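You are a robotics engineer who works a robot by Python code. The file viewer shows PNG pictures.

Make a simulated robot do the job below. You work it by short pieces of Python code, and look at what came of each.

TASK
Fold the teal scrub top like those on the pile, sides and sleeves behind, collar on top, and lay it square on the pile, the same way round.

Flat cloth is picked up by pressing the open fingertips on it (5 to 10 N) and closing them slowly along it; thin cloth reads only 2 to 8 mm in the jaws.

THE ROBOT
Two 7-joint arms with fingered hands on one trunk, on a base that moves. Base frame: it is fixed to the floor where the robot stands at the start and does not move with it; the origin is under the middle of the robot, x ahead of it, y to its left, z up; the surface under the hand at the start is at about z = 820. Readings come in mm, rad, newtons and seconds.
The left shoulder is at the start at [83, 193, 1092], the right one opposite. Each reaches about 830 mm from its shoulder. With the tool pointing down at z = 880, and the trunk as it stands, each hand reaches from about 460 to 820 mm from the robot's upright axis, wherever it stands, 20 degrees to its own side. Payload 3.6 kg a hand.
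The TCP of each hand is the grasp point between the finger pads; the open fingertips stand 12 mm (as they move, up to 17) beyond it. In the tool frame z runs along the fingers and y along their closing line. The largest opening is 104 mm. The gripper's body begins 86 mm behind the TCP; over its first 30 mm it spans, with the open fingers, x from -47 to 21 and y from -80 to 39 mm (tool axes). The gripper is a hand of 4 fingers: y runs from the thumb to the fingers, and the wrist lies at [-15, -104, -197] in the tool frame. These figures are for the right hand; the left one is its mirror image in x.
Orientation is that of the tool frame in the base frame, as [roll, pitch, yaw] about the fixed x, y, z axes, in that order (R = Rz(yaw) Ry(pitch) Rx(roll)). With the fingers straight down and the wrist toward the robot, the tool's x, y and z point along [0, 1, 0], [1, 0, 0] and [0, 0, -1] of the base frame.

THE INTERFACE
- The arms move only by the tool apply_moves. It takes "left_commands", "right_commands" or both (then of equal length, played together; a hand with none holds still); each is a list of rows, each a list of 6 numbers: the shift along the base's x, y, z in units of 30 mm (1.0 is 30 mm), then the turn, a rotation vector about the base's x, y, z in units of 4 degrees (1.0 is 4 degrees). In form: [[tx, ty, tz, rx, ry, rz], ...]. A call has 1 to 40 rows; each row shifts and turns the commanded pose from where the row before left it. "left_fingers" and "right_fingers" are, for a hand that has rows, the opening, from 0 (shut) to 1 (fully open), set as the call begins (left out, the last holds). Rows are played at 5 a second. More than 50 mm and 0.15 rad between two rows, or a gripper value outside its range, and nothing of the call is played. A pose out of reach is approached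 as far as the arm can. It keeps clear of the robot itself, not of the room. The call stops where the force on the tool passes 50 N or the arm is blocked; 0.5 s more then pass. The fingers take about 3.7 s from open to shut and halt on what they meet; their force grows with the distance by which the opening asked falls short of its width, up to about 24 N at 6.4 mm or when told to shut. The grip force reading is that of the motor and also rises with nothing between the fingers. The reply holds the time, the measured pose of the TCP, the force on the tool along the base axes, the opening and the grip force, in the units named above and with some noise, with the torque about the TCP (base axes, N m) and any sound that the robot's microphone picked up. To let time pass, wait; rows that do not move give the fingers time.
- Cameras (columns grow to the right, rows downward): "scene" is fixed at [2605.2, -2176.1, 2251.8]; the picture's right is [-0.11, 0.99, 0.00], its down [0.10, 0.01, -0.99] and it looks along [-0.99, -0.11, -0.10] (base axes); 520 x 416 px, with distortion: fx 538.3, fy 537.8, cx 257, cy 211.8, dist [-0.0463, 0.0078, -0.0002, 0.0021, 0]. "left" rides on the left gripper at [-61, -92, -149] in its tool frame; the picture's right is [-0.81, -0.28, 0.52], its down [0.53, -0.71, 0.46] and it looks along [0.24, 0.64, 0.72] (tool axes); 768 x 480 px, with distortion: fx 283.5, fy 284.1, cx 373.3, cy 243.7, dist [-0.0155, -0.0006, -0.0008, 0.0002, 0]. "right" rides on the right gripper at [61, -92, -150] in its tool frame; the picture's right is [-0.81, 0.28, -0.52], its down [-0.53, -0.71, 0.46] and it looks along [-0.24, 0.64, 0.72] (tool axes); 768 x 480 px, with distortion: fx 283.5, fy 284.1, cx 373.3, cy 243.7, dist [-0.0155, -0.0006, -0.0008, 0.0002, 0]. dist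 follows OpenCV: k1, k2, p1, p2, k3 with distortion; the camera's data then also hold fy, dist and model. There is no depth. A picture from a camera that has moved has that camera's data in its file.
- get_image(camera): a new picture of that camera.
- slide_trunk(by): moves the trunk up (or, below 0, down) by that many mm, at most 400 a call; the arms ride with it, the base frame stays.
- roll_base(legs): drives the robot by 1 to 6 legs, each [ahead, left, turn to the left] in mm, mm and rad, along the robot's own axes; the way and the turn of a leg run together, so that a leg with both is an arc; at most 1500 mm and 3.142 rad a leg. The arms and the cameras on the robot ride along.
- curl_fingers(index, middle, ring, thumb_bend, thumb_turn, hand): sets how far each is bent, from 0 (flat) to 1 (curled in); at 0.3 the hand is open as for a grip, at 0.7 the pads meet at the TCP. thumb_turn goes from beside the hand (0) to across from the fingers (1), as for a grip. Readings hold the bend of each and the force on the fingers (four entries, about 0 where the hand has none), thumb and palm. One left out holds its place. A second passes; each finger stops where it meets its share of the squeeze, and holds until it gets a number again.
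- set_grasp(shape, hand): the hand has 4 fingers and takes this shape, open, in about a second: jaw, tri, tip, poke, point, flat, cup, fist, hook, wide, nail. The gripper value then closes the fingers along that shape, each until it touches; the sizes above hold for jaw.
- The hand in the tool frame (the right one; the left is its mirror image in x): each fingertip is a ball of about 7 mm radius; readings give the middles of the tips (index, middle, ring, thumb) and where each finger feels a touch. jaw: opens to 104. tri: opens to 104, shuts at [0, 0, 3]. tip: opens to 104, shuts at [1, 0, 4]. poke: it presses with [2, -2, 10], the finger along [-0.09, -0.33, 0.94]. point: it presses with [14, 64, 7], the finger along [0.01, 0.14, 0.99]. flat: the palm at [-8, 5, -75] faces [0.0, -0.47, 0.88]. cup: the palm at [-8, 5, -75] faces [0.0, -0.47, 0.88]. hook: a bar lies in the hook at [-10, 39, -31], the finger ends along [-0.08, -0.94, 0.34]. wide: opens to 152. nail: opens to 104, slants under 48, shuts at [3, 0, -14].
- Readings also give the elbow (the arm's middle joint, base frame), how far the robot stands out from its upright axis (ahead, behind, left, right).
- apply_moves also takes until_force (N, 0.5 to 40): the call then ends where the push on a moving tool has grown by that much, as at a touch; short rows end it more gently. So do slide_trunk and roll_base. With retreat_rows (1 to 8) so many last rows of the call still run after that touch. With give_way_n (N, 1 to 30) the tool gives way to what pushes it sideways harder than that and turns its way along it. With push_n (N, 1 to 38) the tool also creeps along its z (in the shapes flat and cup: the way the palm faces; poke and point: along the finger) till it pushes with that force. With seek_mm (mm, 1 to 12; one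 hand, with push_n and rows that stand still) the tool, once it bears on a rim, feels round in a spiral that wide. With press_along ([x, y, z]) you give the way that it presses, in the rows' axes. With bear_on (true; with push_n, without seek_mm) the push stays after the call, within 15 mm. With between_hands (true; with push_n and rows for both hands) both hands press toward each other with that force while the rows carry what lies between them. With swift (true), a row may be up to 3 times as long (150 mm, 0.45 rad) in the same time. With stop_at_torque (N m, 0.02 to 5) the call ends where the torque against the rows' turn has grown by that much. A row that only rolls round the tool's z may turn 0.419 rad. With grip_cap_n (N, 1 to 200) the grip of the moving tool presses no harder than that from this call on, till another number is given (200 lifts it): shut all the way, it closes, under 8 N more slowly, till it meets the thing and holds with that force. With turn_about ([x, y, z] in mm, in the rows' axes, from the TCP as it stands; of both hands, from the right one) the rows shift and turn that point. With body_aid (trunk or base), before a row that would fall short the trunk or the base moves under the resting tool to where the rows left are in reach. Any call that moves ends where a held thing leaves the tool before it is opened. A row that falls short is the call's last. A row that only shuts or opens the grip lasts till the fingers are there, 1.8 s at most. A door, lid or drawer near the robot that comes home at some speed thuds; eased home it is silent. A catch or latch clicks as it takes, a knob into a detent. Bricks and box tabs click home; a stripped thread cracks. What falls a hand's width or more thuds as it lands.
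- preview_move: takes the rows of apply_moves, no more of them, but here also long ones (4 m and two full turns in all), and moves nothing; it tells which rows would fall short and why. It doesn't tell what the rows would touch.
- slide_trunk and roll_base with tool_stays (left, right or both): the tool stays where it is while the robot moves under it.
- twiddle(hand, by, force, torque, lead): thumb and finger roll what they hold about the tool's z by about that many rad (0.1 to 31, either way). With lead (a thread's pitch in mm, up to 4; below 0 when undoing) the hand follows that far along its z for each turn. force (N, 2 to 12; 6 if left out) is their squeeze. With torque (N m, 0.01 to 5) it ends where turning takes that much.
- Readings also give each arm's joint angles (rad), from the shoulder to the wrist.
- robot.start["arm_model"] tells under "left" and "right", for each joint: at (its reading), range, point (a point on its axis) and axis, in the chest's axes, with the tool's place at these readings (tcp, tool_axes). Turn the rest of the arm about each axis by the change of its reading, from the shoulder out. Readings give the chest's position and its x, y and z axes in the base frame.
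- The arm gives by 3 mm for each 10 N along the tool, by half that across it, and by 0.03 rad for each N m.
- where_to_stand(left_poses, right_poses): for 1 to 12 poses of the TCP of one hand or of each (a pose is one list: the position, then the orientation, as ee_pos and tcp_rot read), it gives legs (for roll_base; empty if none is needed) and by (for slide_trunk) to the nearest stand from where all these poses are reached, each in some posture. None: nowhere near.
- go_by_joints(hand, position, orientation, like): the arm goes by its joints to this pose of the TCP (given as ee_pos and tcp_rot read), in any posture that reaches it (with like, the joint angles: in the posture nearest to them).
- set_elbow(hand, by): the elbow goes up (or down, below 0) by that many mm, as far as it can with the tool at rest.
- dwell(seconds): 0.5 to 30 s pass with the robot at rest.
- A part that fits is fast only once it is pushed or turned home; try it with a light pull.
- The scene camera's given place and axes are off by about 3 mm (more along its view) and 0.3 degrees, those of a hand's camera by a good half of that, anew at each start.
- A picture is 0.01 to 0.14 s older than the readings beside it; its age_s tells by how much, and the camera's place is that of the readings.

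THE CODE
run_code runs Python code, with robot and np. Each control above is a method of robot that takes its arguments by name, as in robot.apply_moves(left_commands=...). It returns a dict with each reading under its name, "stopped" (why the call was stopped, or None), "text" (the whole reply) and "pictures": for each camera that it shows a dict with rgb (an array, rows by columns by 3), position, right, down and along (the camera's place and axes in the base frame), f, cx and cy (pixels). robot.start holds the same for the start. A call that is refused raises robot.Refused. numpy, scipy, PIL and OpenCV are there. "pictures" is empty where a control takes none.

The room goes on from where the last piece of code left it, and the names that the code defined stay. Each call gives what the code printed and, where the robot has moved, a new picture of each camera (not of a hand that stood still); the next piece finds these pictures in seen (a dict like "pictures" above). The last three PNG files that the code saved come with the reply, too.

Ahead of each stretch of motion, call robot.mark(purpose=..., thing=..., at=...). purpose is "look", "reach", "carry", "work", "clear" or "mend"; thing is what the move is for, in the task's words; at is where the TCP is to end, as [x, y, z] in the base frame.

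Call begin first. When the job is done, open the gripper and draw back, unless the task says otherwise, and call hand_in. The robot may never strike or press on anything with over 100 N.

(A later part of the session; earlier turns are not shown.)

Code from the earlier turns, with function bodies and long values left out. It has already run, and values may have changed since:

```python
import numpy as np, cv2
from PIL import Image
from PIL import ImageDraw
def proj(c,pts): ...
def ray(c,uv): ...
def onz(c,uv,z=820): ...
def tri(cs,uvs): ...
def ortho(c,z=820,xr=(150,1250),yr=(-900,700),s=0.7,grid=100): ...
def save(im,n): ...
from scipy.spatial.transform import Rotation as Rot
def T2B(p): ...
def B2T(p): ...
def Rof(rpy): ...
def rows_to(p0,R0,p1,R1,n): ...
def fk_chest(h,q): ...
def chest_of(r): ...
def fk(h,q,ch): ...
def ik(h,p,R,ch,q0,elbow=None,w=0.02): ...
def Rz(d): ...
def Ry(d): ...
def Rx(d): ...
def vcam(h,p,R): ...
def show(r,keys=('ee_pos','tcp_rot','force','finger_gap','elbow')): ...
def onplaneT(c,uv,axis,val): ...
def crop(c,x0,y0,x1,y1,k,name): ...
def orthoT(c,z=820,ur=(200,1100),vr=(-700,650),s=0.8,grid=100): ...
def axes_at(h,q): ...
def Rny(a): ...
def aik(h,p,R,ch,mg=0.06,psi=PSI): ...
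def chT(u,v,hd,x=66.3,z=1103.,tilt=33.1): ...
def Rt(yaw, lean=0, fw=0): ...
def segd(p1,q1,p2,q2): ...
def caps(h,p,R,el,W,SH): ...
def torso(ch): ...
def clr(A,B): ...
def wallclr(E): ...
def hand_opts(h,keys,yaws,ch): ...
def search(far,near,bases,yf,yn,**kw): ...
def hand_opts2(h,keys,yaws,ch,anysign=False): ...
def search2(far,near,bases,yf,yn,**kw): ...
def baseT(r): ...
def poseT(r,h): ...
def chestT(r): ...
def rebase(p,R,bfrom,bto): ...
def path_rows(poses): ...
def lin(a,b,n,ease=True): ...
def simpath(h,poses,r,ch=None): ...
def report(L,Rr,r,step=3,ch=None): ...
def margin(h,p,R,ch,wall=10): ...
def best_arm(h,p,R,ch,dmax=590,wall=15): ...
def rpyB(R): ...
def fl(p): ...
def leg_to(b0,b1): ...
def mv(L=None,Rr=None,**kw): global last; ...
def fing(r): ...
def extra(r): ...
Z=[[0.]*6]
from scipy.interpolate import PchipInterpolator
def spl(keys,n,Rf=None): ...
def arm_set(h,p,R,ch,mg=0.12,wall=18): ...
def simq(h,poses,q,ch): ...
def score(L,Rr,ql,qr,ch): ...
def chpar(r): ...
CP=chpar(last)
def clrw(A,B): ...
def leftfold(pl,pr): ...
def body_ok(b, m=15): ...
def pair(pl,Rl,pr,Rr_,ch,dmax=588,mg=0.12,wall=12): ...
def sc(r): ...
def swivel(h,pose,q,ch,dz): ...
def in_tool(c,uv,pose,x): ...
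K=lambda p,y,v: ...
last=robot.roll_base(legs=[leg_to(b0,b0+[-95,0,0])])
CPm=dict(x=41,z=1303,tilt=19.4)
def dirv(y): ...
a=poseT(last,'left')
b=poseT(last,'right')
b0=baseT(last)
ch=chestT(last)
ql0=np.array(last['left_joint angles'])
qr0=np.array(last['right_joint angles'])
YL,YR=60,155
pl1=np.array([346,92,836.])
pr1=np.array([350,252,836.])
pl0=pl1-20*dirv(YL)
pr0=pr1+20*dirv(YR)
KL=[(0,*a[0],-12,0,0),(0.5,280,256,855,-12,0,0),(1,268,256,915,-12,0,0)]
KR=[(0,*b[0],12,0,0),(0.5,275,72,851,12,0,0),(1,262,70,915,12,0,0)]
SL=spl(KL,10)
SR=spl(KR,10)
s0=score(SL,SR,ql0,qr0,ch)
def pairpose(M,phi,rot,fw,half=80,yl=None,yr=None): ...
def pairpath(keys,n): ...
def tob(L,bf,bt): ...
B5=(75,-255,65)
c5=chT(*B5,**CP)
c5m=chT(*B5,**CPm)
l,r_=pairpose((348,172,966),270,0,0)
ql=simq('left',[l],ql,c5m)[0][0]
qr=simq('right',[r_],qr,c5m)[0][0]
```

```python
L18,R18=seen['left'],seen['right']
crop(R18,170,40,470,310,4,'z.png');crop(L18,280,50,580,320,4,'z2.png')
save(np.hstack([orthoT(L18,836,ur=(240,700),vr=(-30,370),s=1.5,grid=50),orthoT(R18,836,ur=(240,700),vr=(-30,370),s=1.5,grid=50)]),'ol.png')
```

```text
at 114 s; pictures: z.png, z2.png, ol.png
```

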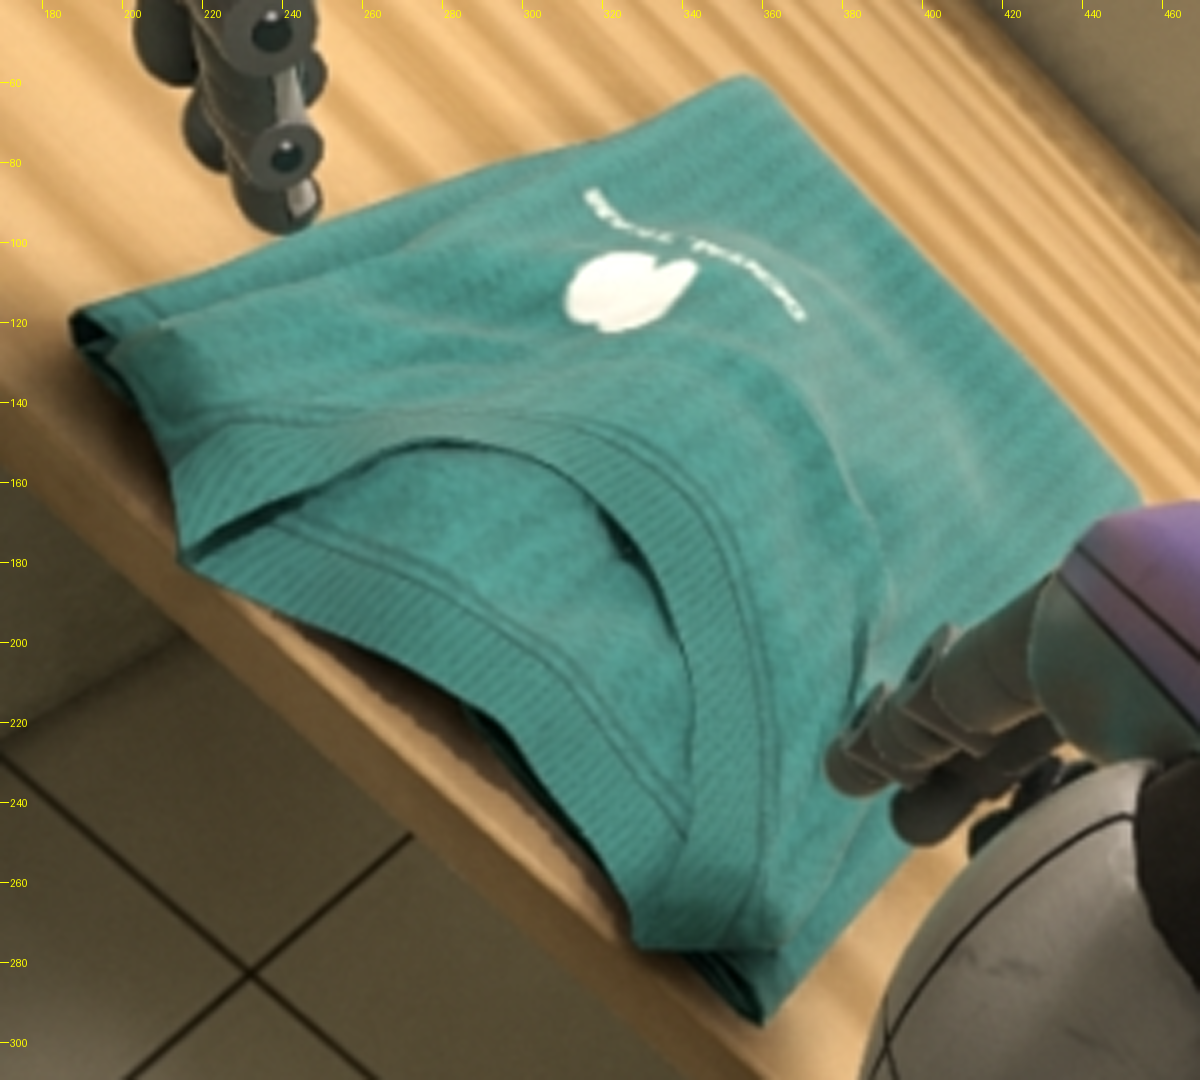

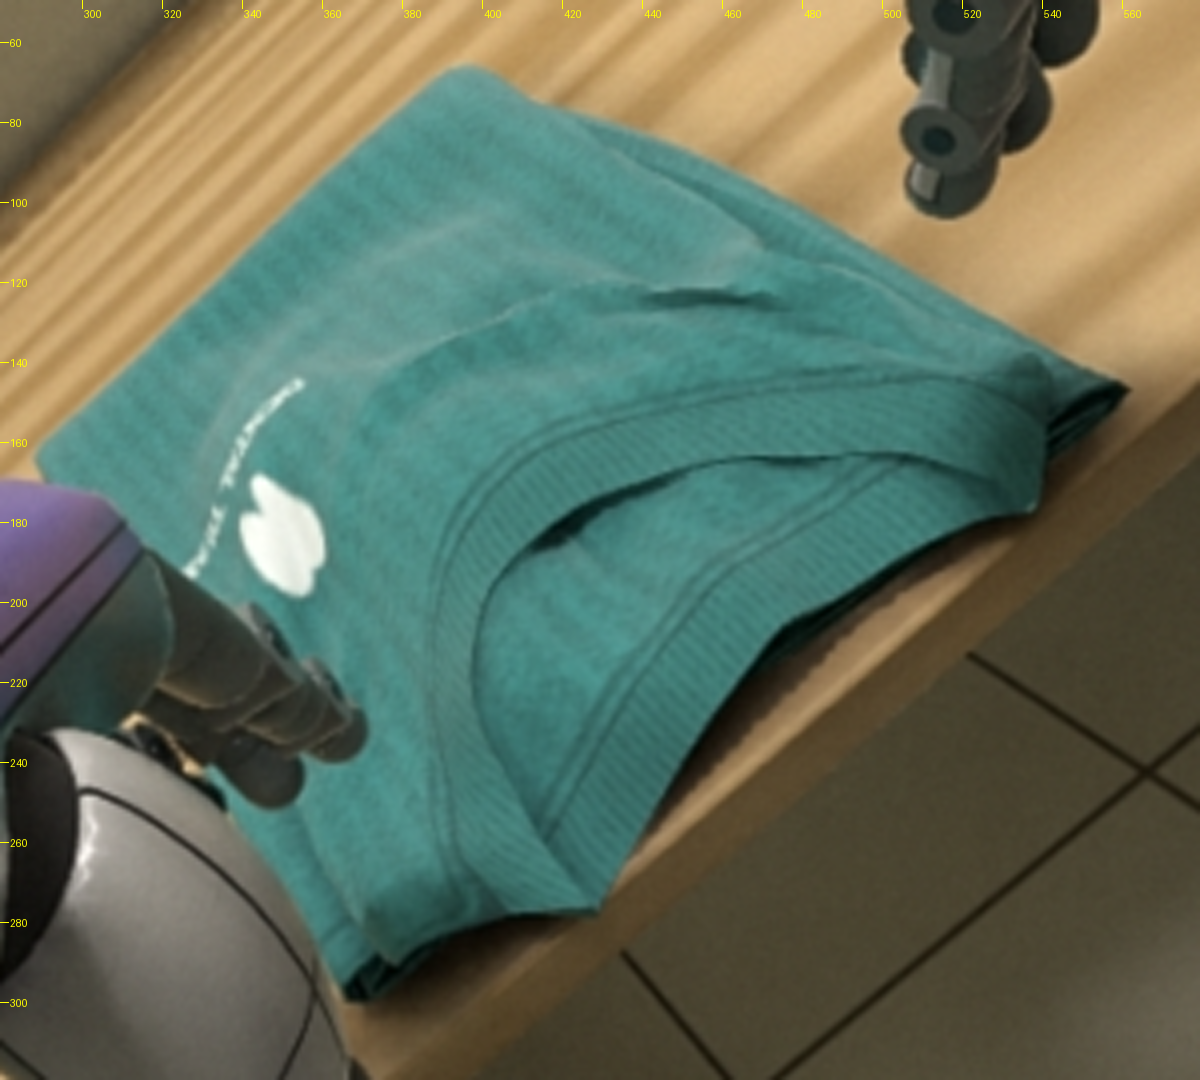

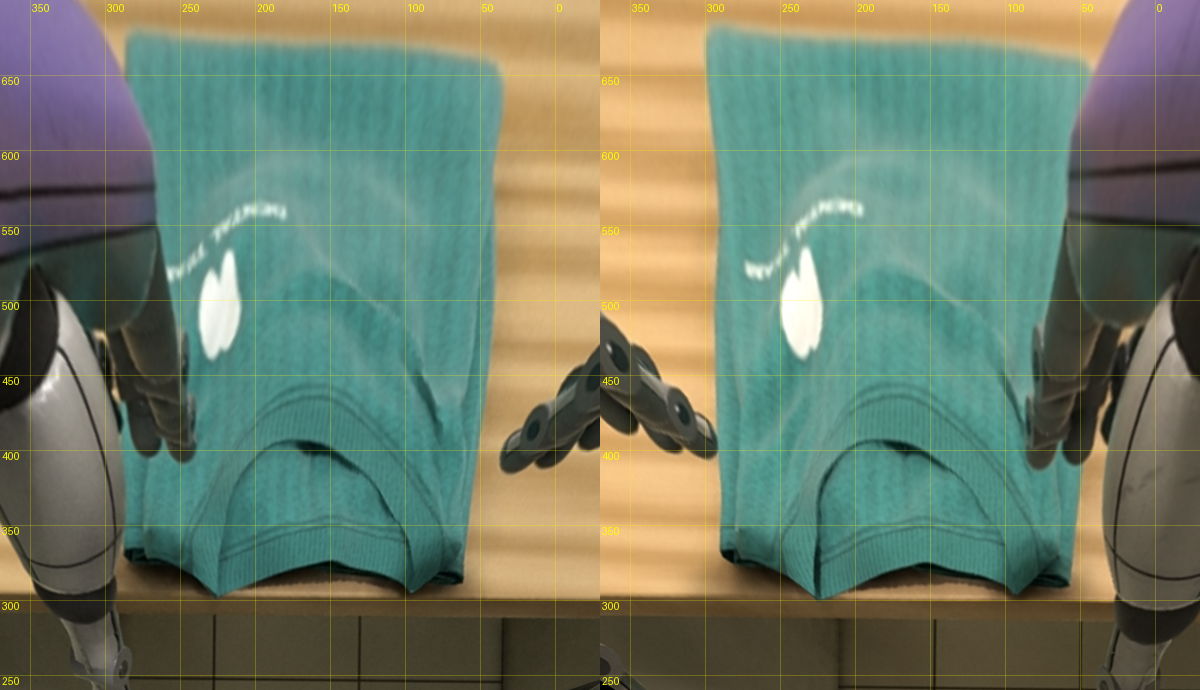

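```python
for nm,a_,b_ in [('hem l',(366,298),(187,120)),('hem r',(561,147),(360,295)),('sh l',(378,290),(197,128)),('sh r',(540,141),(365,276)),('neck l',(429,277),(214,180)),('neck r',(538,177),(328,275)),('hump',(353,145),(370,119)),('front neck',(420,185),(325,172))]:
    p,e=tri([L18,R18],[a_,b_]);print(nm,B2T(p).round(),e)
print(onplaneT(L18,[(380,305),(560,165)],2,820).round())
b0=baseT(last);B5=np.array([72,-255,65.])
for s in np.linspace(0,1,6):
    lg=leg_to(b0,B5);th=lg[2]*s
    V=np.array([[np.sin(th),-(1-np.cos(th))],[1-np.cos(th),np.sin(th)]])/(lg[2]);d=Rz(b0[2])[:2,:2]@V@lg[:2]
    bb=np.array([b0[0]+d[0],b0[1]+d[1],b0[2]+np.degrees(th)])
    print(bb.round(),body_ok(bb),[rebase(B2T(last[k]),np.eye(3),b0,bb)[0].round().tolist() for k in('left_elbow','right_elbow','left_ee_pos','right_ee_pos')])
```

```text
hem l [328. 286. 839.] [1.3, 1.3]
hem r [319.  55. 825.] [0.4, 0.4]
sh l [322. 270. 846.] [0.0, 0.0]
sh r [333.  64. 835.] [0.0, 0.0]
neck l [301. 225. 836.] [1.1, 1.1]
neck r [308.  94. 831.] [0.3, 0.3]
hump [514. 186. 863.] [0.4, 0.4]
front neck [387. 168. 850.] [2.2, 2.2]
[[325. 283. 820.]
 [309.  68. 820.]]
[-266.   76.    3.] True [[-32.0, 461.0, 988.0], [83.0, -241.0, 1074.0], [268.0, 256.0, 914.0], [262.0, 70.0, 915.0]]
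[-231.  -17.   15.] True [[-85.0, 409.0, 988.0], [178.0, -252.0, 1074.0], [252.0, 273.0, 914.0], [286.0, 91.0, 915.0]]
[-177. -100.   28.] True [[-126.0, 348.0, 988.0], [273.0, -241.0, 1074.0], [233.0, 287.0, 914.0], [305.0, 116.0, 915.0]]
[-106. -169.   40.] True [[-152.0, 279.0, 988.0], [364.0, -211.0, 1074.0], [211.0, 297.0, 914.0], [318.0, 145.0, 915.0]]
[ -22. -222.   53.] True [[-163.0, 206.0, 988.0], [446.0, -161.0, 1074.0], [188.0, 301.0, 914.0], [325.0, 176.0, 915.0]]
[  72. -255.   65.] True [[-158.0, 132.0, 988.0], [516.0, -95.0, 1074.0], [164.0, 301.0, 914.0], [325.0, 208.0, 915.0]]
at 114 s; pictures: none, as the robot has not moved
```

```python
robot.mark(purpose='reach',thing='collar-end corners of the folded scrub top',at=fl(T2B([335,75,920])))
last=robot.roll_base(legs=[leg_to(b0,B5)]);show(last);print(baseT(last))
```

```text
t 119.8 stopped None
left T [168.8 296.8 914.5] elbT [-151.  125.  988.] {'tcp_rot': [3.138, -0.004, 2.203], 'force': [0.3, 0.1, 0.1], 'finger_gap': 102.0, 'gripper_force': 0.0, 'joint angles': [1.192, 0.66, -0.614, 1.974, 0.689, -1.504, 0.503]}
right T [330.6 204.7 915. ] elbT [ 523.  -98. 1074.] {'tcp_rot': [-3.142, 0.005, 2.623], 'force': [-0.6, 0.0, 0.2], 'finger_gap': 96.0, 'gripper_force': 0.2, 'joint angles': [1.689, 0.565, -1.318, 1.963, 0.703, -1.475, 1.159]}
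[12.4, -271.5, 0.9] [620.0, 260.0, 450.0, 400.0] [46.8, -230.6, 1178.1] [-402.0, 134.0]
[  77.71346166 -260.43545818   65.56620156]
at 120 s; pictures: scene, right, left
```

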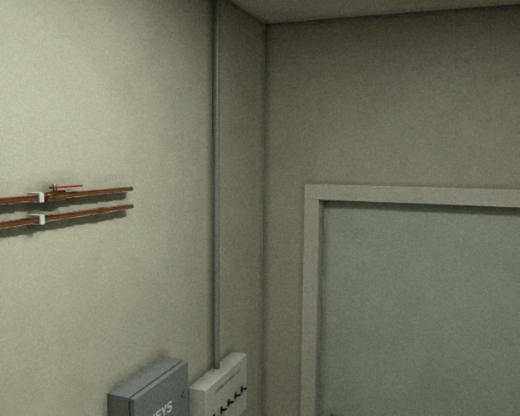

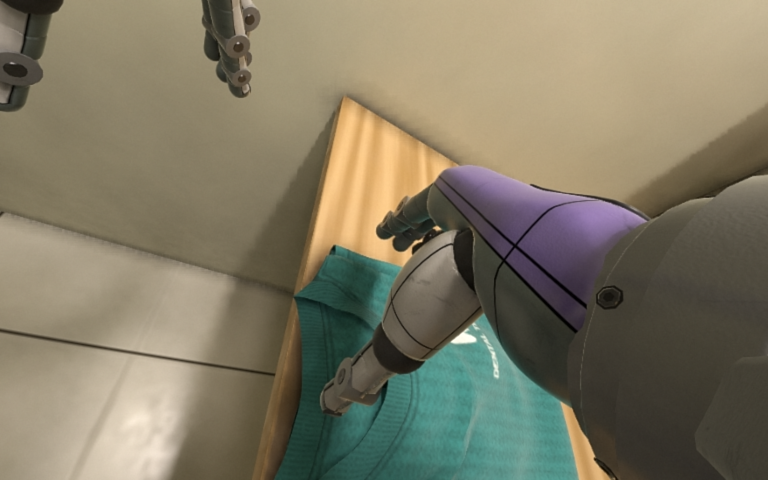

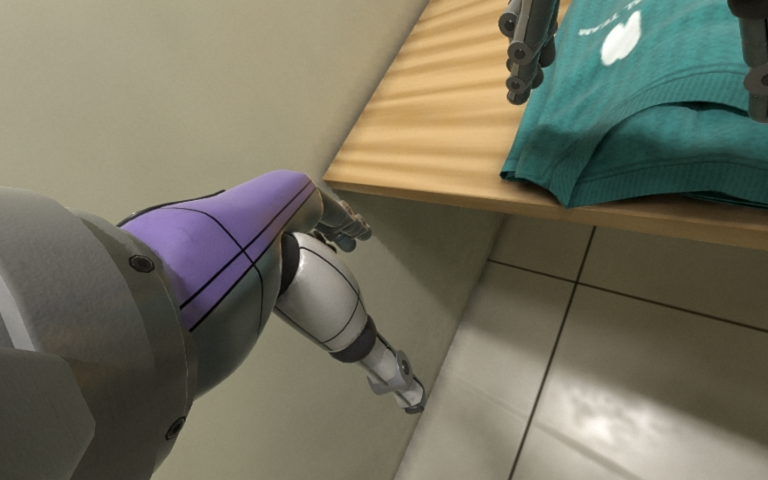

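```python
a=poseT(last,'left');b=poseT(last,'right');ch=chestT(last)
ql0=np.array(last['left_joint angles']);qr0=np.array(last['right_joint angles'])
gL,gR=61,68
cl=np.array([367,92,0.])-gL/2*dirv(YL);cr=np.array([371,246,0.])+gR/2*dirv(YR);print(cl,cr)
RL=Rt(YL)@Rx(-3);RR=Rt(YR)@Rx(4)
hl=(cl+[0,0,885],RL);hr=(cr+[0,0,885],RR)
def approach(n=24):
    L=spl([(0,*a[0],53.5),(0.5,215,150,912,56),(1,*hl[0],YL)],n);Rr=spl([(0,*b[0],77.5),(0.55,345,250,905,135),(1,*hr[0],YR)],n)
    L=[(p,R@Rx(-3*i/n)) for i,(p,R) in enumerate(L)];Rr=[(p,R@Rx(4*i/n)) for i,(p,R) in enumerate(Rr)];L[0]=a;Rr[0]=b
    return L,Rr
PL,PR=approach()
for dz in (0,80,140):
    q=swivel('left',a,ql0,ch,dz);s=score(PL,PR,q,qr0,ch);print(dz,s and s[0],s and s[1].round(2),s and s[2].round(2))
print(robot.preview_move(left_commands=path_rows(PL),right_commands=path_rows(PR))['text'])
```

```text
[351.75        65.58622518   0.        ] [340.18553524 260.3690209    0.        ]
0 {'arm': 40, 'tor': 98, 'wall': 372, 'ml': 0.05, 'mr': 0.53, 'd': 538, 'step': 0.18} [ 1.35  0.06 -1.31  2.01  0.2  -1.93  1.32] [ 1.77  0.37 -1.3   1.13  1.71 -1.23 -0.92]
80 {'arm': 40, 'tor': 98, 'wall': 324, 'ml': 0.15, 'mr': 0.53, 'd': 538, 'step': 0.18} [ 1.66  0.1  -1.56  2.01  0.49 -1.82  1.65] [ 1.77  0.37 -1.3   1.13  1.71 -1.23 -0.92]
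140 {'arm': 40, 'tor': 98, 'wall': 305, 'ml': 0.15, 'mr': 0.53, 'd': 538, 'step': 0.18} [ 1.89  0.08 -1.74  2.01  0.67 -1.68  1.85] [ 1.77  0.37 -1.3   1.13  1.71 -1.23 -0.92]
every row is in reach
left fingertips at the last pose, as now bent (base frame): [[402.0, 16.0, 885.0], [390.0, 28.0, 884.0], [378.0, 40.0, 888.0], [316.0, -64.0, 880.0]]
right fingertips at the last pose, as now bent (base frame): [[343.0, 202.0, 878.0], [354.0, 215.0, 877.0], [364.0, 228.0, 881.0], [439.0, 132.0, 889.0]]
at 123 s; pictures: scene
```

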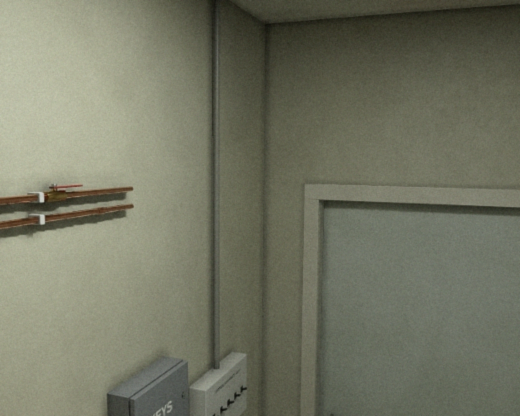

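```python
robot.mark(purpose='reach',thing='collar-end corners of the folded scrub top',at=fl(T2B(hl[0])))
last=robot.set_elbow(hand='left',by=150);show(last)
a=poseT(last,'left');b=poseT(last,'right');PL,PR=approach()
mv(PL,PR,left_fingers=0.45,right_fingers=0.52);show(last)
```

```text
t 125.1 stopped None
left T [169.6 296.3 914.3] elbT [-191.  169. 1137.] {'tcp_rot': [3.138, -0.002, 2.203], 'force': [0.2, 0.2, 0.1], 'finger_gap': 102.0, 'gripper_force': 0.0, 'joint angles': [1.906, 0.932, -1.569, 1.972, 0.929, -1.061, 0.934]}
right T [331.1 204.6 914.8] elbT [ 524.  -98. 1075.] {'tcp_rot': [-3.142, 0.005, 2.623], 'force': [-0.1, 0.3, -0.1], 'finger_gap': 96.0, 'gripper_force': 0.0, 'joint angles': [1.688, 0.565, -1.319, 1.962, 0.702, -1.473, 1.159]}
[12.6, -271.6, 0.9] [620.0, 260.0, 490.0, 400.0] [47.4, -230.9, 1178.5] [-402.0, 134.0]
Traceback (most recent call last):
  File "code71", line 5, in <module>
    mv(PL,PR,left_fingers=0.45,right_fingers=0.52);show(last)
    ~~^^^^^^^^^^^^^^^^^^^^^^^^^^^^^^^^^^^^^^^^^^^^
  File "code22", line 7, in mv
    last=robot.apply_moves(**a,**kw);return last
Refused: row 1 steps farther than a row can; nothing moved
at 126 s; pictures: scene
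```

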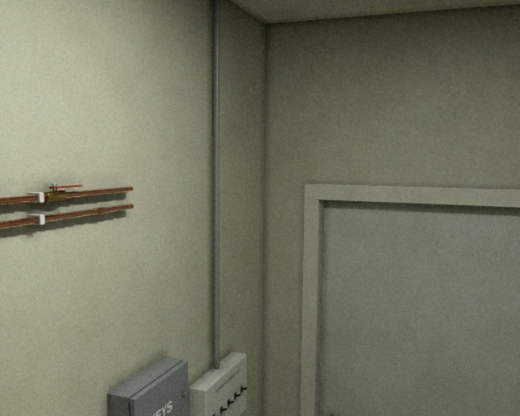

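```python
def yawof(R): return float(np.degrees(np.arctan2(R[1,1],R[0,1])))
def approach(n=24):
    L=spl([(0,*a[0],yawof(a[1])),(0.5,215,150,912,56),(1,*hl[0],YL)],n);Rr=spl([(0,*b[0],yawof(b[1])),(0.55,345,250,905,132),(1,*hr[0],YR)],n)
    L=[(p,R@Rx(-3*i/n)) for i,(p,R) in enumerate(L)];Rr=[(p,R@Rx(4*i/n)) for i,(p,R) in enumerate(Rr)];L[0]=a;Rr[0]=b
    return L,Rr
PL,PR=approach()
mv(PL,PR,left_fingers=0.45,right_fingers=0.52);show(last)
```

```text
t 133.2 stopped None
left T [351.6  66.1 885.1] elbT [  56.  157. 1076.] {'tcp_rot': [3.091, 0.0, 2.368], 'force': [0.0, 0.3, 0.1], 'finger_gap': 46.5, 'gripper_force': 0.1, 'joint angles': [1.766, 0.103, -1.644, 2.014, 0.578, -1.756, 1.738]}
right T [339.8 260.5 885.9] elbT [ 481.  -48. 1085.] {'tcp_rot': [-3.072, -0.005, -2.25], 'force': [-0.1, -0.1, 0.3], 'finger_gap': 53.5, 'gripper_force': 0.0, 'joint angles': [1.749, 0.358, -1.25, 1.121, 1.67, -1.258, -0.918]}
[12.5, -271.6, 0.9] [650.0, 260.0, 260.0, 350.0] [47.3, -230.8, 1178.1] [-402.0, 134.0]
at 133 s; pictures: scene, right, left
```

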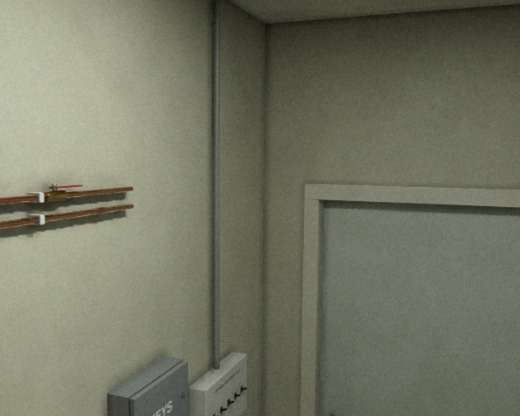

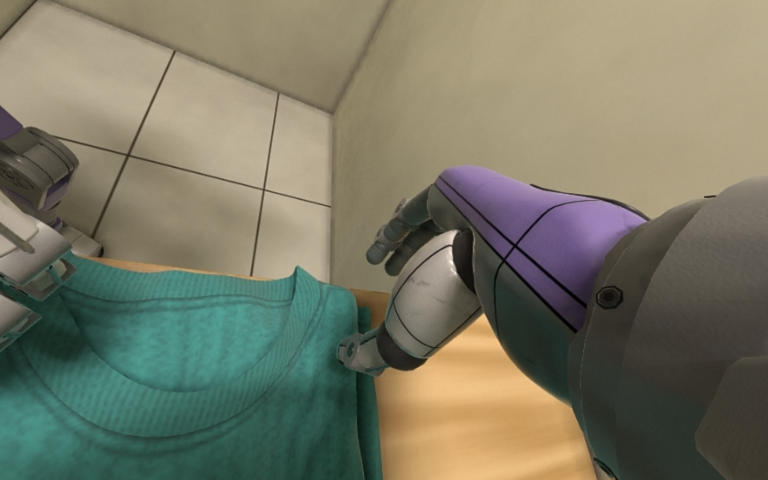

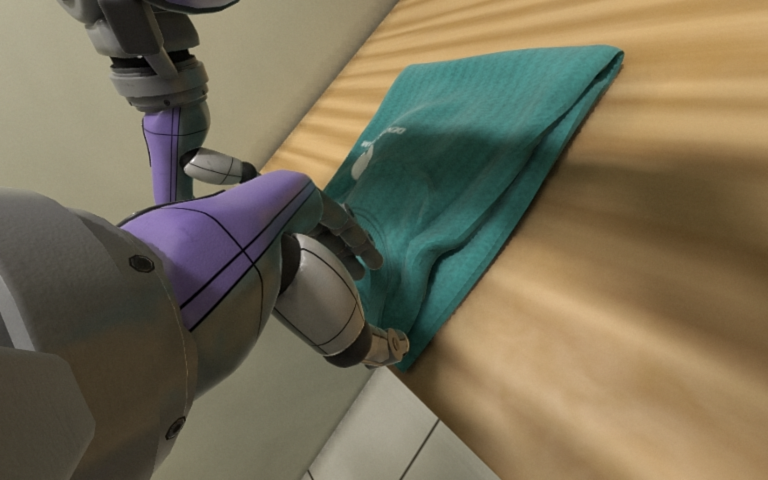

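```python
L19,R19=seen['left'],seen['right']
def overlay(c,pts,x0,y0,x1,y1,k,name):
    im=Image.fromarray(cv2.resize(c['rgb'][y0:y1,x0:x1],None,fx=k,fy=k,interpolation=cv2.INTER_CUBIC));d=ImageDraw.Draw(im)
    for p in proj(c,T2B(np.array(pts,float))):
        x,y=(p[0]-x0+.5)*k,(p[1]-y0+.5)*k;d.ellipse([x-5,y-5,x+5,y+5],outline=(255,0,0),width=2)
    im.save(name)
tl=[cl+RL@np.array(t)+[0,0,0] for t in last['left_fingertips']];tr=[cr+RR@np.array(t) for t in last['right_fingertips']]
for t,z in zip(tl,(842,842,842,820)):t[2]=z
for t,z in zip(tr,(820,820,820,845)):t[2]=z
print(np.round(tl),np.round(tr))
overlay(L19,tl,300,200,560,420,4,'z.png');overlay(R19,tr,220,200,460,420,4,'z2.png')
print(onplaneT(L19,[(403,372),(470,290),(440,418)],2,821).round(),onplaneT(R19,[(370,309),(380,440)],2,836).round(),onplaneT(R19,[(355,291),(298,266)],2,842).round())
ql0=np.array(last['left_joint angles']);qr0=np.array(last['right_joint angles']);b5=baseT(last);c5m=chT(*b5,**CPm)
l,r_=pairpose((363,168,966),270,0,0)
ql=simq('left',[l],ql0,c5m)[0][0];qr=simq('right',[r_],qr0,c5m)[0][0];print(ql.round(2),qr.round(2))
for fw in (10,25):
    L,Rr=pairpath([(0,363,168,966,270,0,0),(0.35,362,180,1080,265,-5,fw*.3),(0.65,345,205,1165,240,-30,fw*.7),(1,315,240,1195,200,-64,fw)],30)
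    s=score(L,Rr,ql,qr,c5m);print(fw,s and s[0],s and s[1].round(1),s and s[2].round(1))
```

```text
[[373.  89. 842.]
 [357.  97. 842.]
 [343. 107. 842.]
 [337.  39. 820.]] [[308. 269. 820.]
 [314. 284. 820.]
 [321. 299. 820.]
 [372. 246. 845.]]
[[318.  57. 821.]
 [398.  47. 821.]
 [312.  17. 821.]] [[333. 289. 836.]
 [425. 291. 836.]] [[320. 272. 842.]
 [305. 225. 842.]]
[ 1.59  0.1  -1.7   1.82  0.58 -1.56  1.68] [ 1.52  0.39 -1.25  1.02  1.75 -1.18 -1.12]
10 {'arm': 49, 'tor': 116, 'wall': 311, 'ml': 0.32, 'mr': 0.73, 'd': 553, 'step': 0.12} [ 2.   0.7 -1.3  1.8  1.6 -1.2 -0.1] [ 1.8  0.6 -1.2  1.7  1.1 -1.2  0.6]
25 {'arm': 45, 'tor': 114, 'wall': 312, 'ml': 0.25, 'mr': 0.68, 'd': 553, 'step': 0.13} [ 2.   0.6 -1.3  2.   1.3 -1.4  0. ] [ 1.6  0.8 -1.1  1.8  1.  -0.9  0.7]
at 133 s; pictures: z.png, z2.png
```

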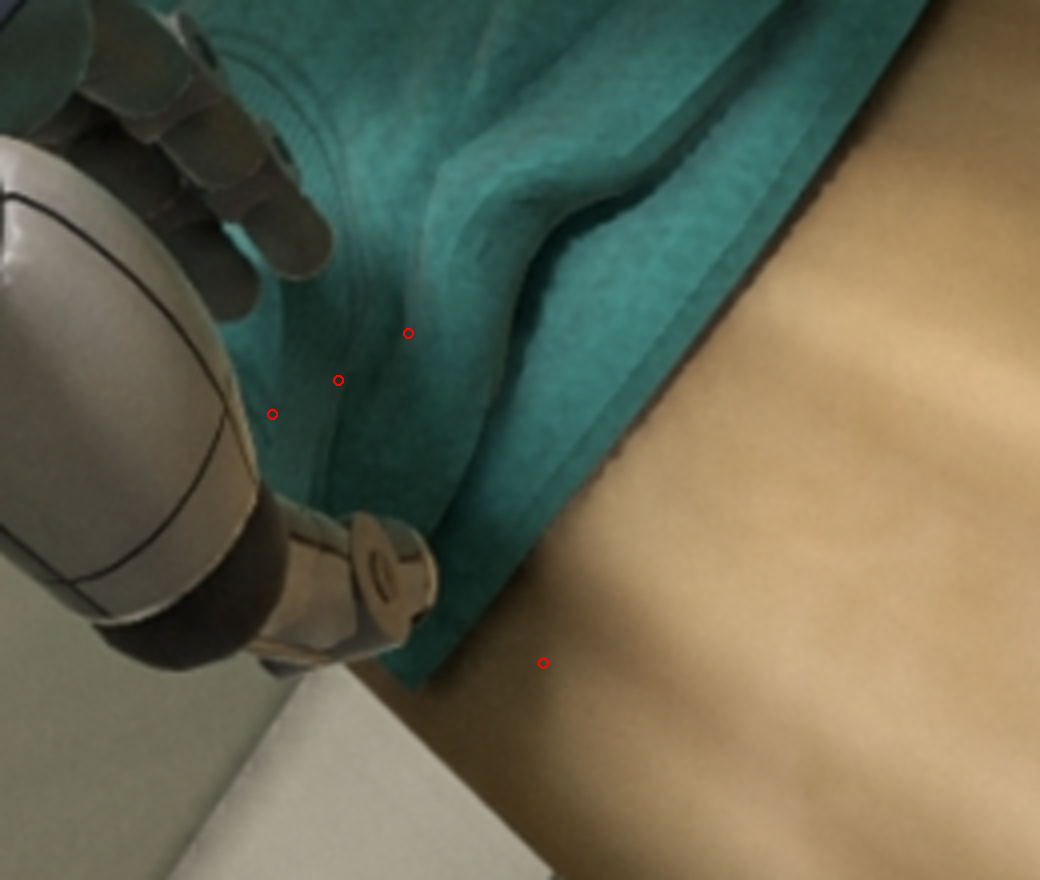

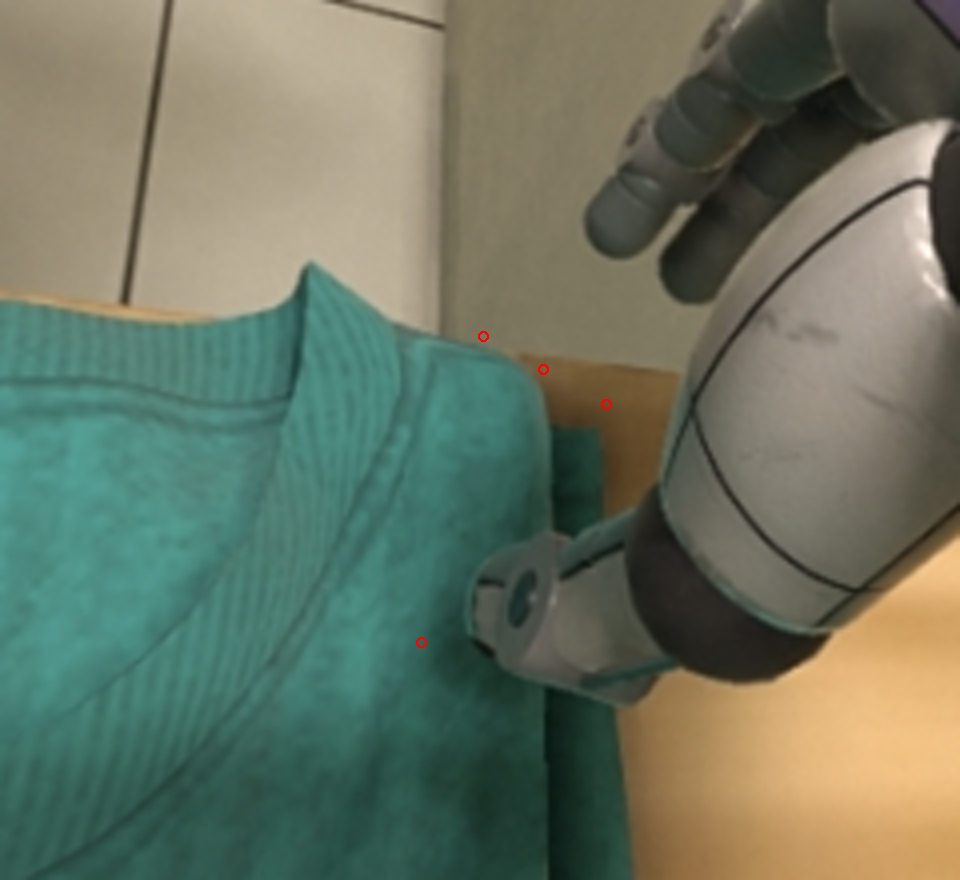

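```python
a=poseT(last,'left');b=poseT(last,'right')
gl=(cl+3*dirv(YL)+[0,0,840],RL);gr=(cr+[1,0,840],RR)
mv([a]+lin(a,gl,6),[b]+lin(b,gr,6));show(last)
last=robot.apply_moves(left_commands=Z*7,right_commands=Z*7,push_n=9);show(last);fing(last);extra(last)
```

```text
t 135.5 stopped None
left T [352.4  68.  840.2] elbT [  53.  150. 1054.] {'tcp_rot': [3.089, 0.0, 2.377], 'force': [0.0, 0.2, 1.8], 'finger_gap': 46.5, 'gripper_force': 0.0, 'joint angles': [1.705, 0.103, -1.728, 1.951, 0.487, -1.682, 1.768]}
right T [340.5 259.9 839.6] elbT [ 475.  -52. 1062.] {'tcp_rot': [-3.072, 0.009, -2.253], 'force': [-0.3, 0.2, 0.6], 'finger_gap': 54.0, 'gripper_force': 0.1, 'joint angles': [1.672, 0.344, -1.255, 1.08, 1.63, -1.19, -0.979]}
[12.6, -271.6, 0.9] [640.0, 260.0, 260.0, 350.0] [47.4, -230.8, 1177.7] [-402.0, 134.0]
t 137.2 stopped None
left T [352.7  68.1 837.6] elbT [  52.  150. 1052.] {'tcp_rot': [3.079, 0.0, 2.377], 'force': [-1.0, 0.2, 9.0], 'finger_gap': 45.5, 'gripper_force': 0.2, 'joint angles': [1.698, 0.101, -1.735, 1.946, 0.469, -1.679, 1.772]}
right T [341.  259.7 834.8] elbT [ 472.  -51. 1060.] {'tcp_rot': [-3.067, 0.01, -2.252], 'force': [0.1, 0.2, 7.3], 'finger_gap': 54.5, 'gripper_force': 0.2, 'joint angles': [1.667, 0.337, -1.257, 1.068, 1.623, -1.187, -0.986]}
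[12.6, -271.6, 0.9] [640.0, 260.0, 260.0, 340.0] [46.6, -231.5, 1177.8] [-402.0, 134.0]
left ff [0.0, 0.0, 0.0, 0.0, 0.0, 0.1] tips [[-6.3, 30.5, 5.5], [11.1, 29.8, 4.4], [27.8, 31.3, 0.3], [-0.3, -30.8, 2.6]] bend [0.52, 0.52, 0.52, 0.52, 1.0]
right ff [0.1, 0.0, 0.0, 0.1, 0.1, 0.0] tips [[5.7, 33.6, 3.8], [-10.1, 34.2, 3.9], [-27.2, 34.3, -0.2], [-0.4, -35.3, 2.9]] bend [0.49, 0.49, 0.49, 0.5, 1.0]
{'left_mean force': [-0.12, 0.04, 6.33], 'right_mean force': [-0.44, 0.34, 5.91], "left joints allow a turn about the tool's z of": [1.396, -0.873], "right joints allow a turn about the tool's z of": [2.094, -0.524]}
at 137 s; pictures: scene, right, left
```

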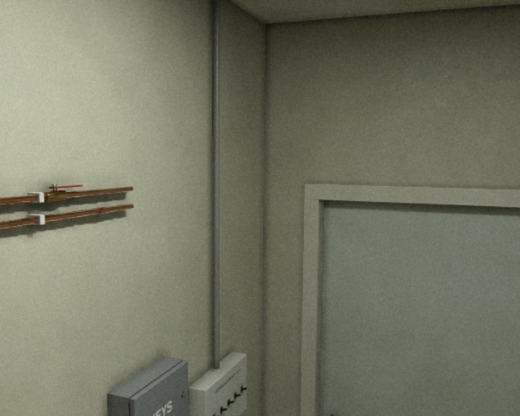

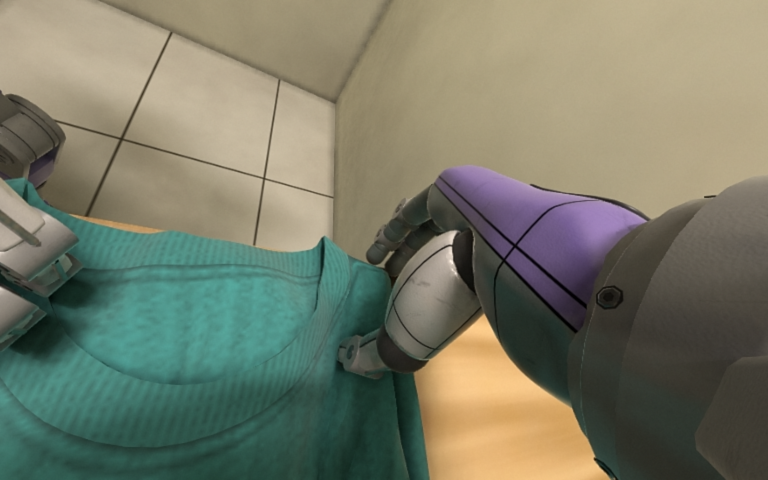

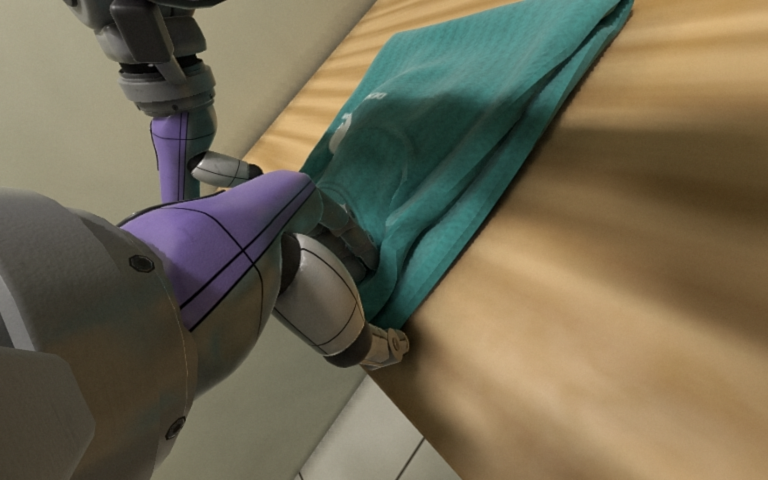

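```python
a=poseT(last,'left');b=poseT(last,'right')
robot.mark(purpose='work',thing='pinch all layers at both collar-end corners',at=fl(T2B(a[0]+20*dirv(YL))))
PL=[a]+lin(a,(a[0]+[0,0,-1.9],a[1]@Rx(-3.6)),2)
last=robot.apply_moves(left_commands=path_rows(PL)+Z*2,right_commands=Z*4,push_n=9);show(last);fing(last)
a=poseT(last,'left');b=poseT(last,'right')
PL=[a]+lin(a,(a[0]+19*dirv(YL),a[1]@Rx(-2)),8,False);PR=[b]+lin(b,(b[0]-23*dirv(YR),b[1]@Rx(3)),9,False)
last=robot.apply_moves(left_commands=path_rows(PL)+Z*8,right_commands=path_rows(PR)+Z*7,push_n=9,left_fingers=0,right_fingers=0);show(last);fing(last)
```

```text
t 138.5 stopped None
left T [352.3  67.2 835.8] elbT [  54.  147. 1049.] {'tcp_rot': [3.021, 0.0, 2.377], 'force': [-0.2, -0.3, 8.3], 'finger_gap': 47.5, 'gripper_force': 0.1, 'joint angles': [1.689, 0.094, -1.77, 1.963, 0.398, -1.703, 1.803]}
right T [341.4 259.7 835. ] elbT [ 472.  -51. 1060.] {'tcp_rot': [-3.065, 0.012, -2.252], 'force': [-0.5, 0.3, 9.3], 'finger_gap': 54.5, 'gripper_force': 0.0, 'joint angles': [1.667, 0.339, -1.257, 1.068, 1.623, -1.187, -0.986]}
[12.6, -271.6, 0.9] [640.0, 260.0, 260.0, 350.0] [46.6, -231.5, 1177.8] [-402.0, 134.0]
left ff [0.0, 0.0, 0.0, 0.0, 2.2, 0.0] tips [[-5.9, 30.7, 2.9], [10.6, 30.5, 3.8], [27.8, 31.3, 0.3], [-0.3, -30.8, 2.6]] bend [0.52, 0.52, 0.52, 0.52, 1.0]
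right ff [0.0, 0.0, 0.1, 0.0, 0.0, 0.0] tips [[5.7, 33.6, 3.8], [-10.1, 34.2, 3.9], [-27.2, 34.3, -0.2], [-0.4, -35.3, 2.9]] bend [0.49, 0.49, 0.49, 0.48, 1.0]
t 142.2 stopped None
left T [361.4  83.6 837.4] elbT [  54.  148. 1051.] {'tcp_rot': [2.979, -0.002, 2.381], 'force': [0.1, 0.5, 9.2], 'finger_gap': 1.0, 'gripper_force': 24.0, 'joint angles': [1.695, 0.096, -1.772, 1.925, 0.361, -1.676, 1.787]}
right T [361.9 250.6 836.6] elbT [ 482.  -57. 1064.] {'tcp_rot': [-3.018, 0.014, -2.253], 'force': [0.2, 0.1, 9.2], 'finger_gap': 0.0, 'gripper_force': 23.9, 'joint angles': [1.677, 0.374, -1.264, 1.094, 1.6, -1.218, -0.976]}
[12.6, -271.6, 0.9] [640.0, 260.0, 260.0, 360.0] [46.7, -231.5, 1177.8] [-402.0, 134.0]
left ff [0.1, 0.1, 0.1, 0.0, 0.0, 0.0] tips [[-5.6, 7.3, 4.6], [10.7, 5.8, 3.2], [26.6, 2.7, 1.2], [-1.5, -8.7, 3.2]] bend [0.69, 0.7, 0.71, 0.69, 1.0]
right ff [0.0, 0.1, 0.0, 0.1, 0.0, 0.0] tips [[6.0, 2.6, 3.7], [-5.6, 3.6, 5.6], [-26.1, 0.2, 1.3], [-0.9, -14.2, 4.4]] bend [0.7, 0.7, 0.71, 0.67, 1.0]
at 142 s; pictures: scene, right, left
```

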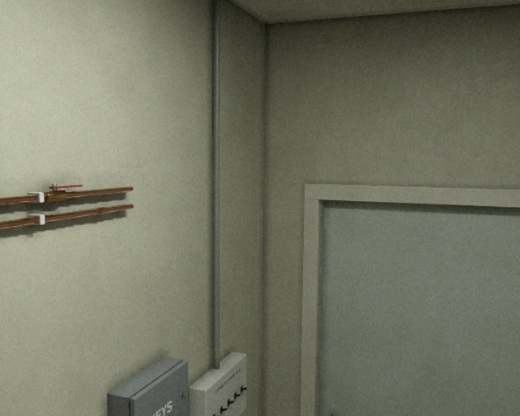

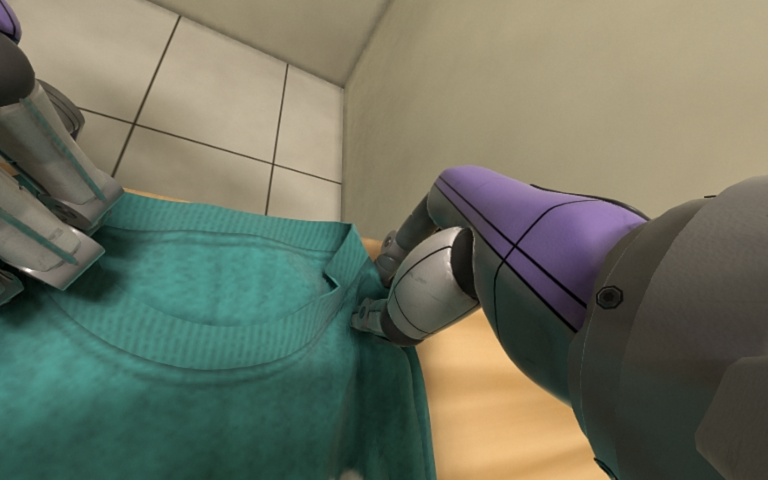

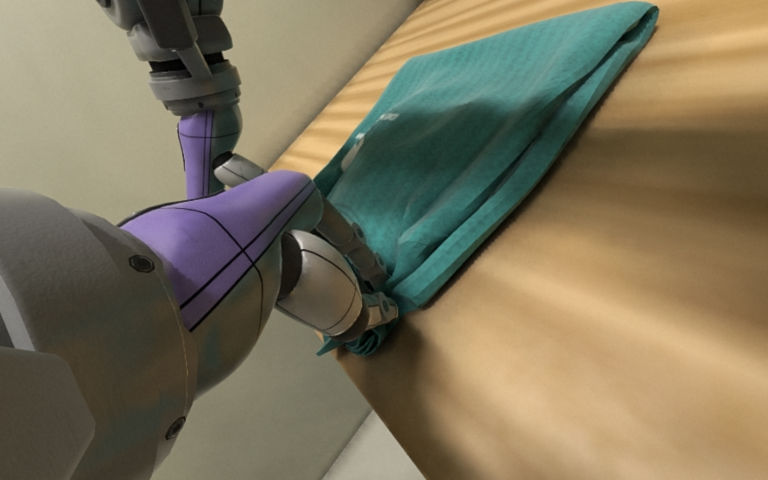

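```python
L20,R20=seen['left'],seen['right']
robot.mark(purpose='carry',thing='the folded scrub top to the pile',at=fl(T2B([781,-342,888])))
last=robot.slide_trunk(by=75);show(last);print(chpar(last))
```

```text
t 143.7 stopped None
left T [361.4  84.2 906.9] elbT [ 12.  17. 994.] {'tcp_rot': [2.993, -0.003, 2.376], 'force': [0.3, 0.3, 0.1], 'finger_gap': 1.2, 'gripper_force': 24.4, 'joint angles': [0.908, 0.038, -1.161, 1.838, -0.164, -1.653, 1.065]}
right T [362.7 249.6 903.9] elbT [ 420.  -60. 1109.] {'tcp_rot': [-3.019, 0.002, -2.253], 'force': [-0.7, 0.3, 0.5], 'finger_gap': 0.0, 'gripper_force': 24.0, 'joint angles': [1.372, 0.169, -0.773, 0.855, 1.201, -1.435, -1.152]}
[12.5, -271.6, 0.9] [640.0, 260.0, 260.0, 300.0] [31.8, -250.7, 1257.7] [-477.0, 59.0]
{'x': 28.36860479883826, 'z': 1257.7, 'tilt': 19.43881248587187}
at 144 s; pictures: scene, right, left
```

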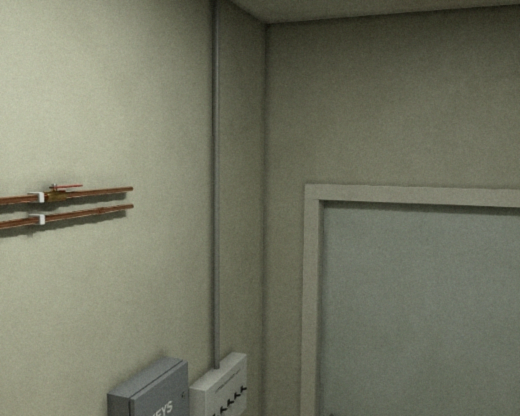

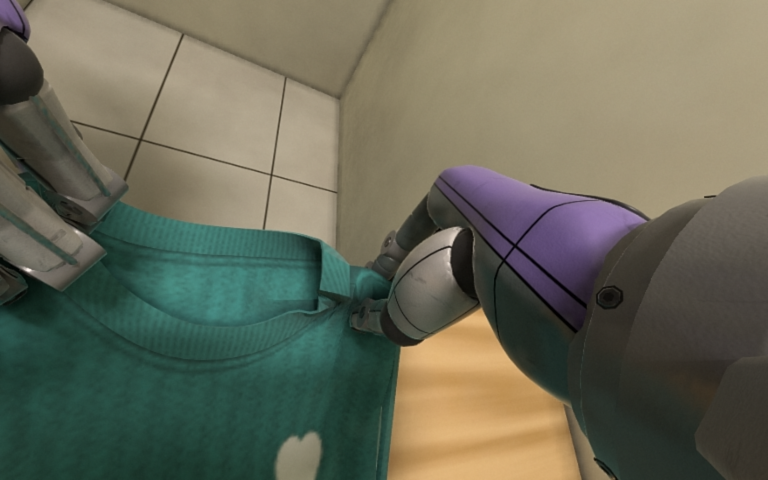

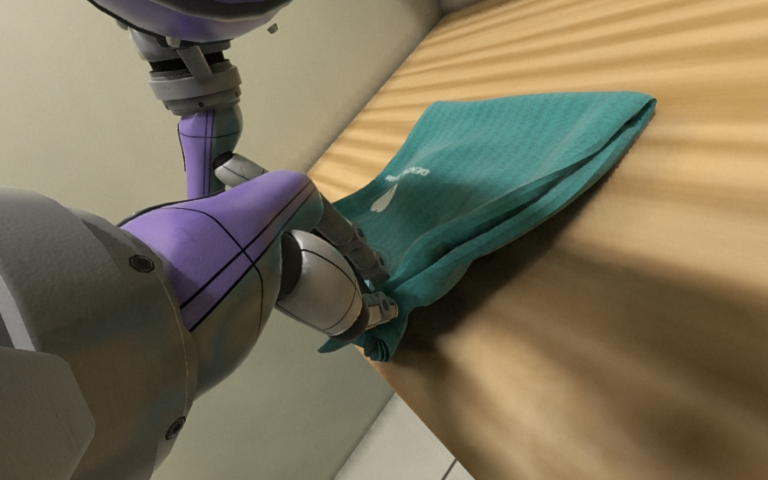

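```python
L21,R21=seen['left'],seen['right']
crop(R21,280,220,480,480,4,'z.png');crop(L21,280,80,680,400,3,'z2.png')
a=poseT(last,'left');b=poseT(last,'right');ch=chestT(last);b5=baseT(last);CP2=chpar(last)
ql0=np.array(last['left_joint angles']);qr0=np.array(last['right_joint angles'])
# grip as it is: each hand relative to the pair frame
dd=a[0]-b[0];HALF=np.linalg.norm(dd[:2])/2;PHI0=np.degrees(np.arctan2(dd[1],dd[0]))%360;print(HALF,PHI0)
RL0=Rt(YL)@Rx(-8.5);RR0=Rt(YR)@Rx(7)
def pairpose(M,phi,rot,fw,un=0):
    d=dirv(phi);M=np.array(M,float)
    T=Rot.from_rotvec(-np.radians(fw)*d).as_matrix()
    return (M+HALF*d,T@Rz(rot)@Rt(YL)@Rx(-8.5*(1-un))),(M-HALF*d,T@Rz(rot)@Rt(YR)@Rx(7*(1-un)))
M0=(a[0]+b[0])/2
for dz in (0,80,160):
  q=swivel('left',a,ql0,ch,dz)
  for fw in (0,15):
    L,Rr=pairpath([(0,*M0,PHI0,0,0,0),(0.4,365,175,1060,262,-8,fw*.3,.3),(0.7,345,200,1160,235,-33,fw*.7,.7),(1,315,232,1195,200,-64,fw,1)],32)
    s=score(L,Rr,q,qr0,ch);print(dz,fw,s and s[0],s and s[1].round(1),s and s[2].round(1))
L[0]=a;Rr[0]=b
print(robot.preview_move(left_commands=path_rows(L),right_commands=path_rows(Rr))['text'])
```

```text
82.67058122452026 269.5351177993714
0 0 {'arm': -3, 'tor': 101, 'wall': 331, 'ml': 0.03, 'mr': 0.29, 'd': 571, 'step': 0.1} [ 1.6  0.4 -0.6  1.7  1.4 -1.8 -0.2] [ 1.7  0.3 -0.6  1.4  0.9 -1.7  0.3]
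0 15 {'arm': -5, 'tor': 98, 'wall': 325, 'ml': 0.03, 'mr': 0.41, 'd': 571, 'step': 0.12} [ 1.7  0.5 -0.8  1.8  1.3 -1.7 -0.1] [ 1.5  0.4 -0.6  1.7  0.9 -1.5  0.4]
80 0 {'arm': -3, 'tor': 101, 'wall': 324, 'ml': 0.19, 'mr': 0.29, 'd': 571, 'step': 0.1} [ 1.7  0.6 -0.9  1.7  1.6 -1.6 -0.1] [ 1.7  0.3 -0.6  1.4  0.9 -1.7  0.3]
80 15 {'arm': -5, 'tor': 98, 'wall': 323, 'ml': 0.12, 'mr': 0.41, 'd': 571, 'step': 0.1} [ 1.8  0.6 -1.   1.8  1.4 -1.6 -0.1] [ 1.5  0.4 -0.6  1.7  0.9 -1.5  0.4]
160 0 {'arm': -3, 'tor': 101, 'wall': 326, 'ml': 0.4, 'mr': 0.29, 'd': 571, 'step': 0.11} [ 1.9  0.6 -1.1  1.7  1.7 -1.4 -0.2] [ 1.7  0.3 -0.6  1.4  0.9 -1.7  0.3]
160 15 {'arm': -5, 'tor': 98, 'wall': 328, 'ml': 0.37, 'mr': 0.41, 'd': 571, 'step': 0.11} [ 2.   0.6 -1.2  1.8  1.6 -1.4 -0.1] [ 1.5  0.4 -0.6  1.7  0.9 -1.5  0.4]
every row is in reach
left fingertips at the last pose, as now bent (base frame): [[285.0, 132.0, 1190.0], [289.0, 148.0, 1195.0], [290.0, 164.0, 1203.0], [271.0, 143.0, 1194.0]]
right fingertips at the last pose, as now bent (base frame): [[439.0, 162.0, 1194.0], [451.0, 163.0, 1193.0], [471.0, 152.0, 1194.0], [442.0, 146.0, 1190.0]]
at 144 s; pictures: scene, z.png, z2.png
```

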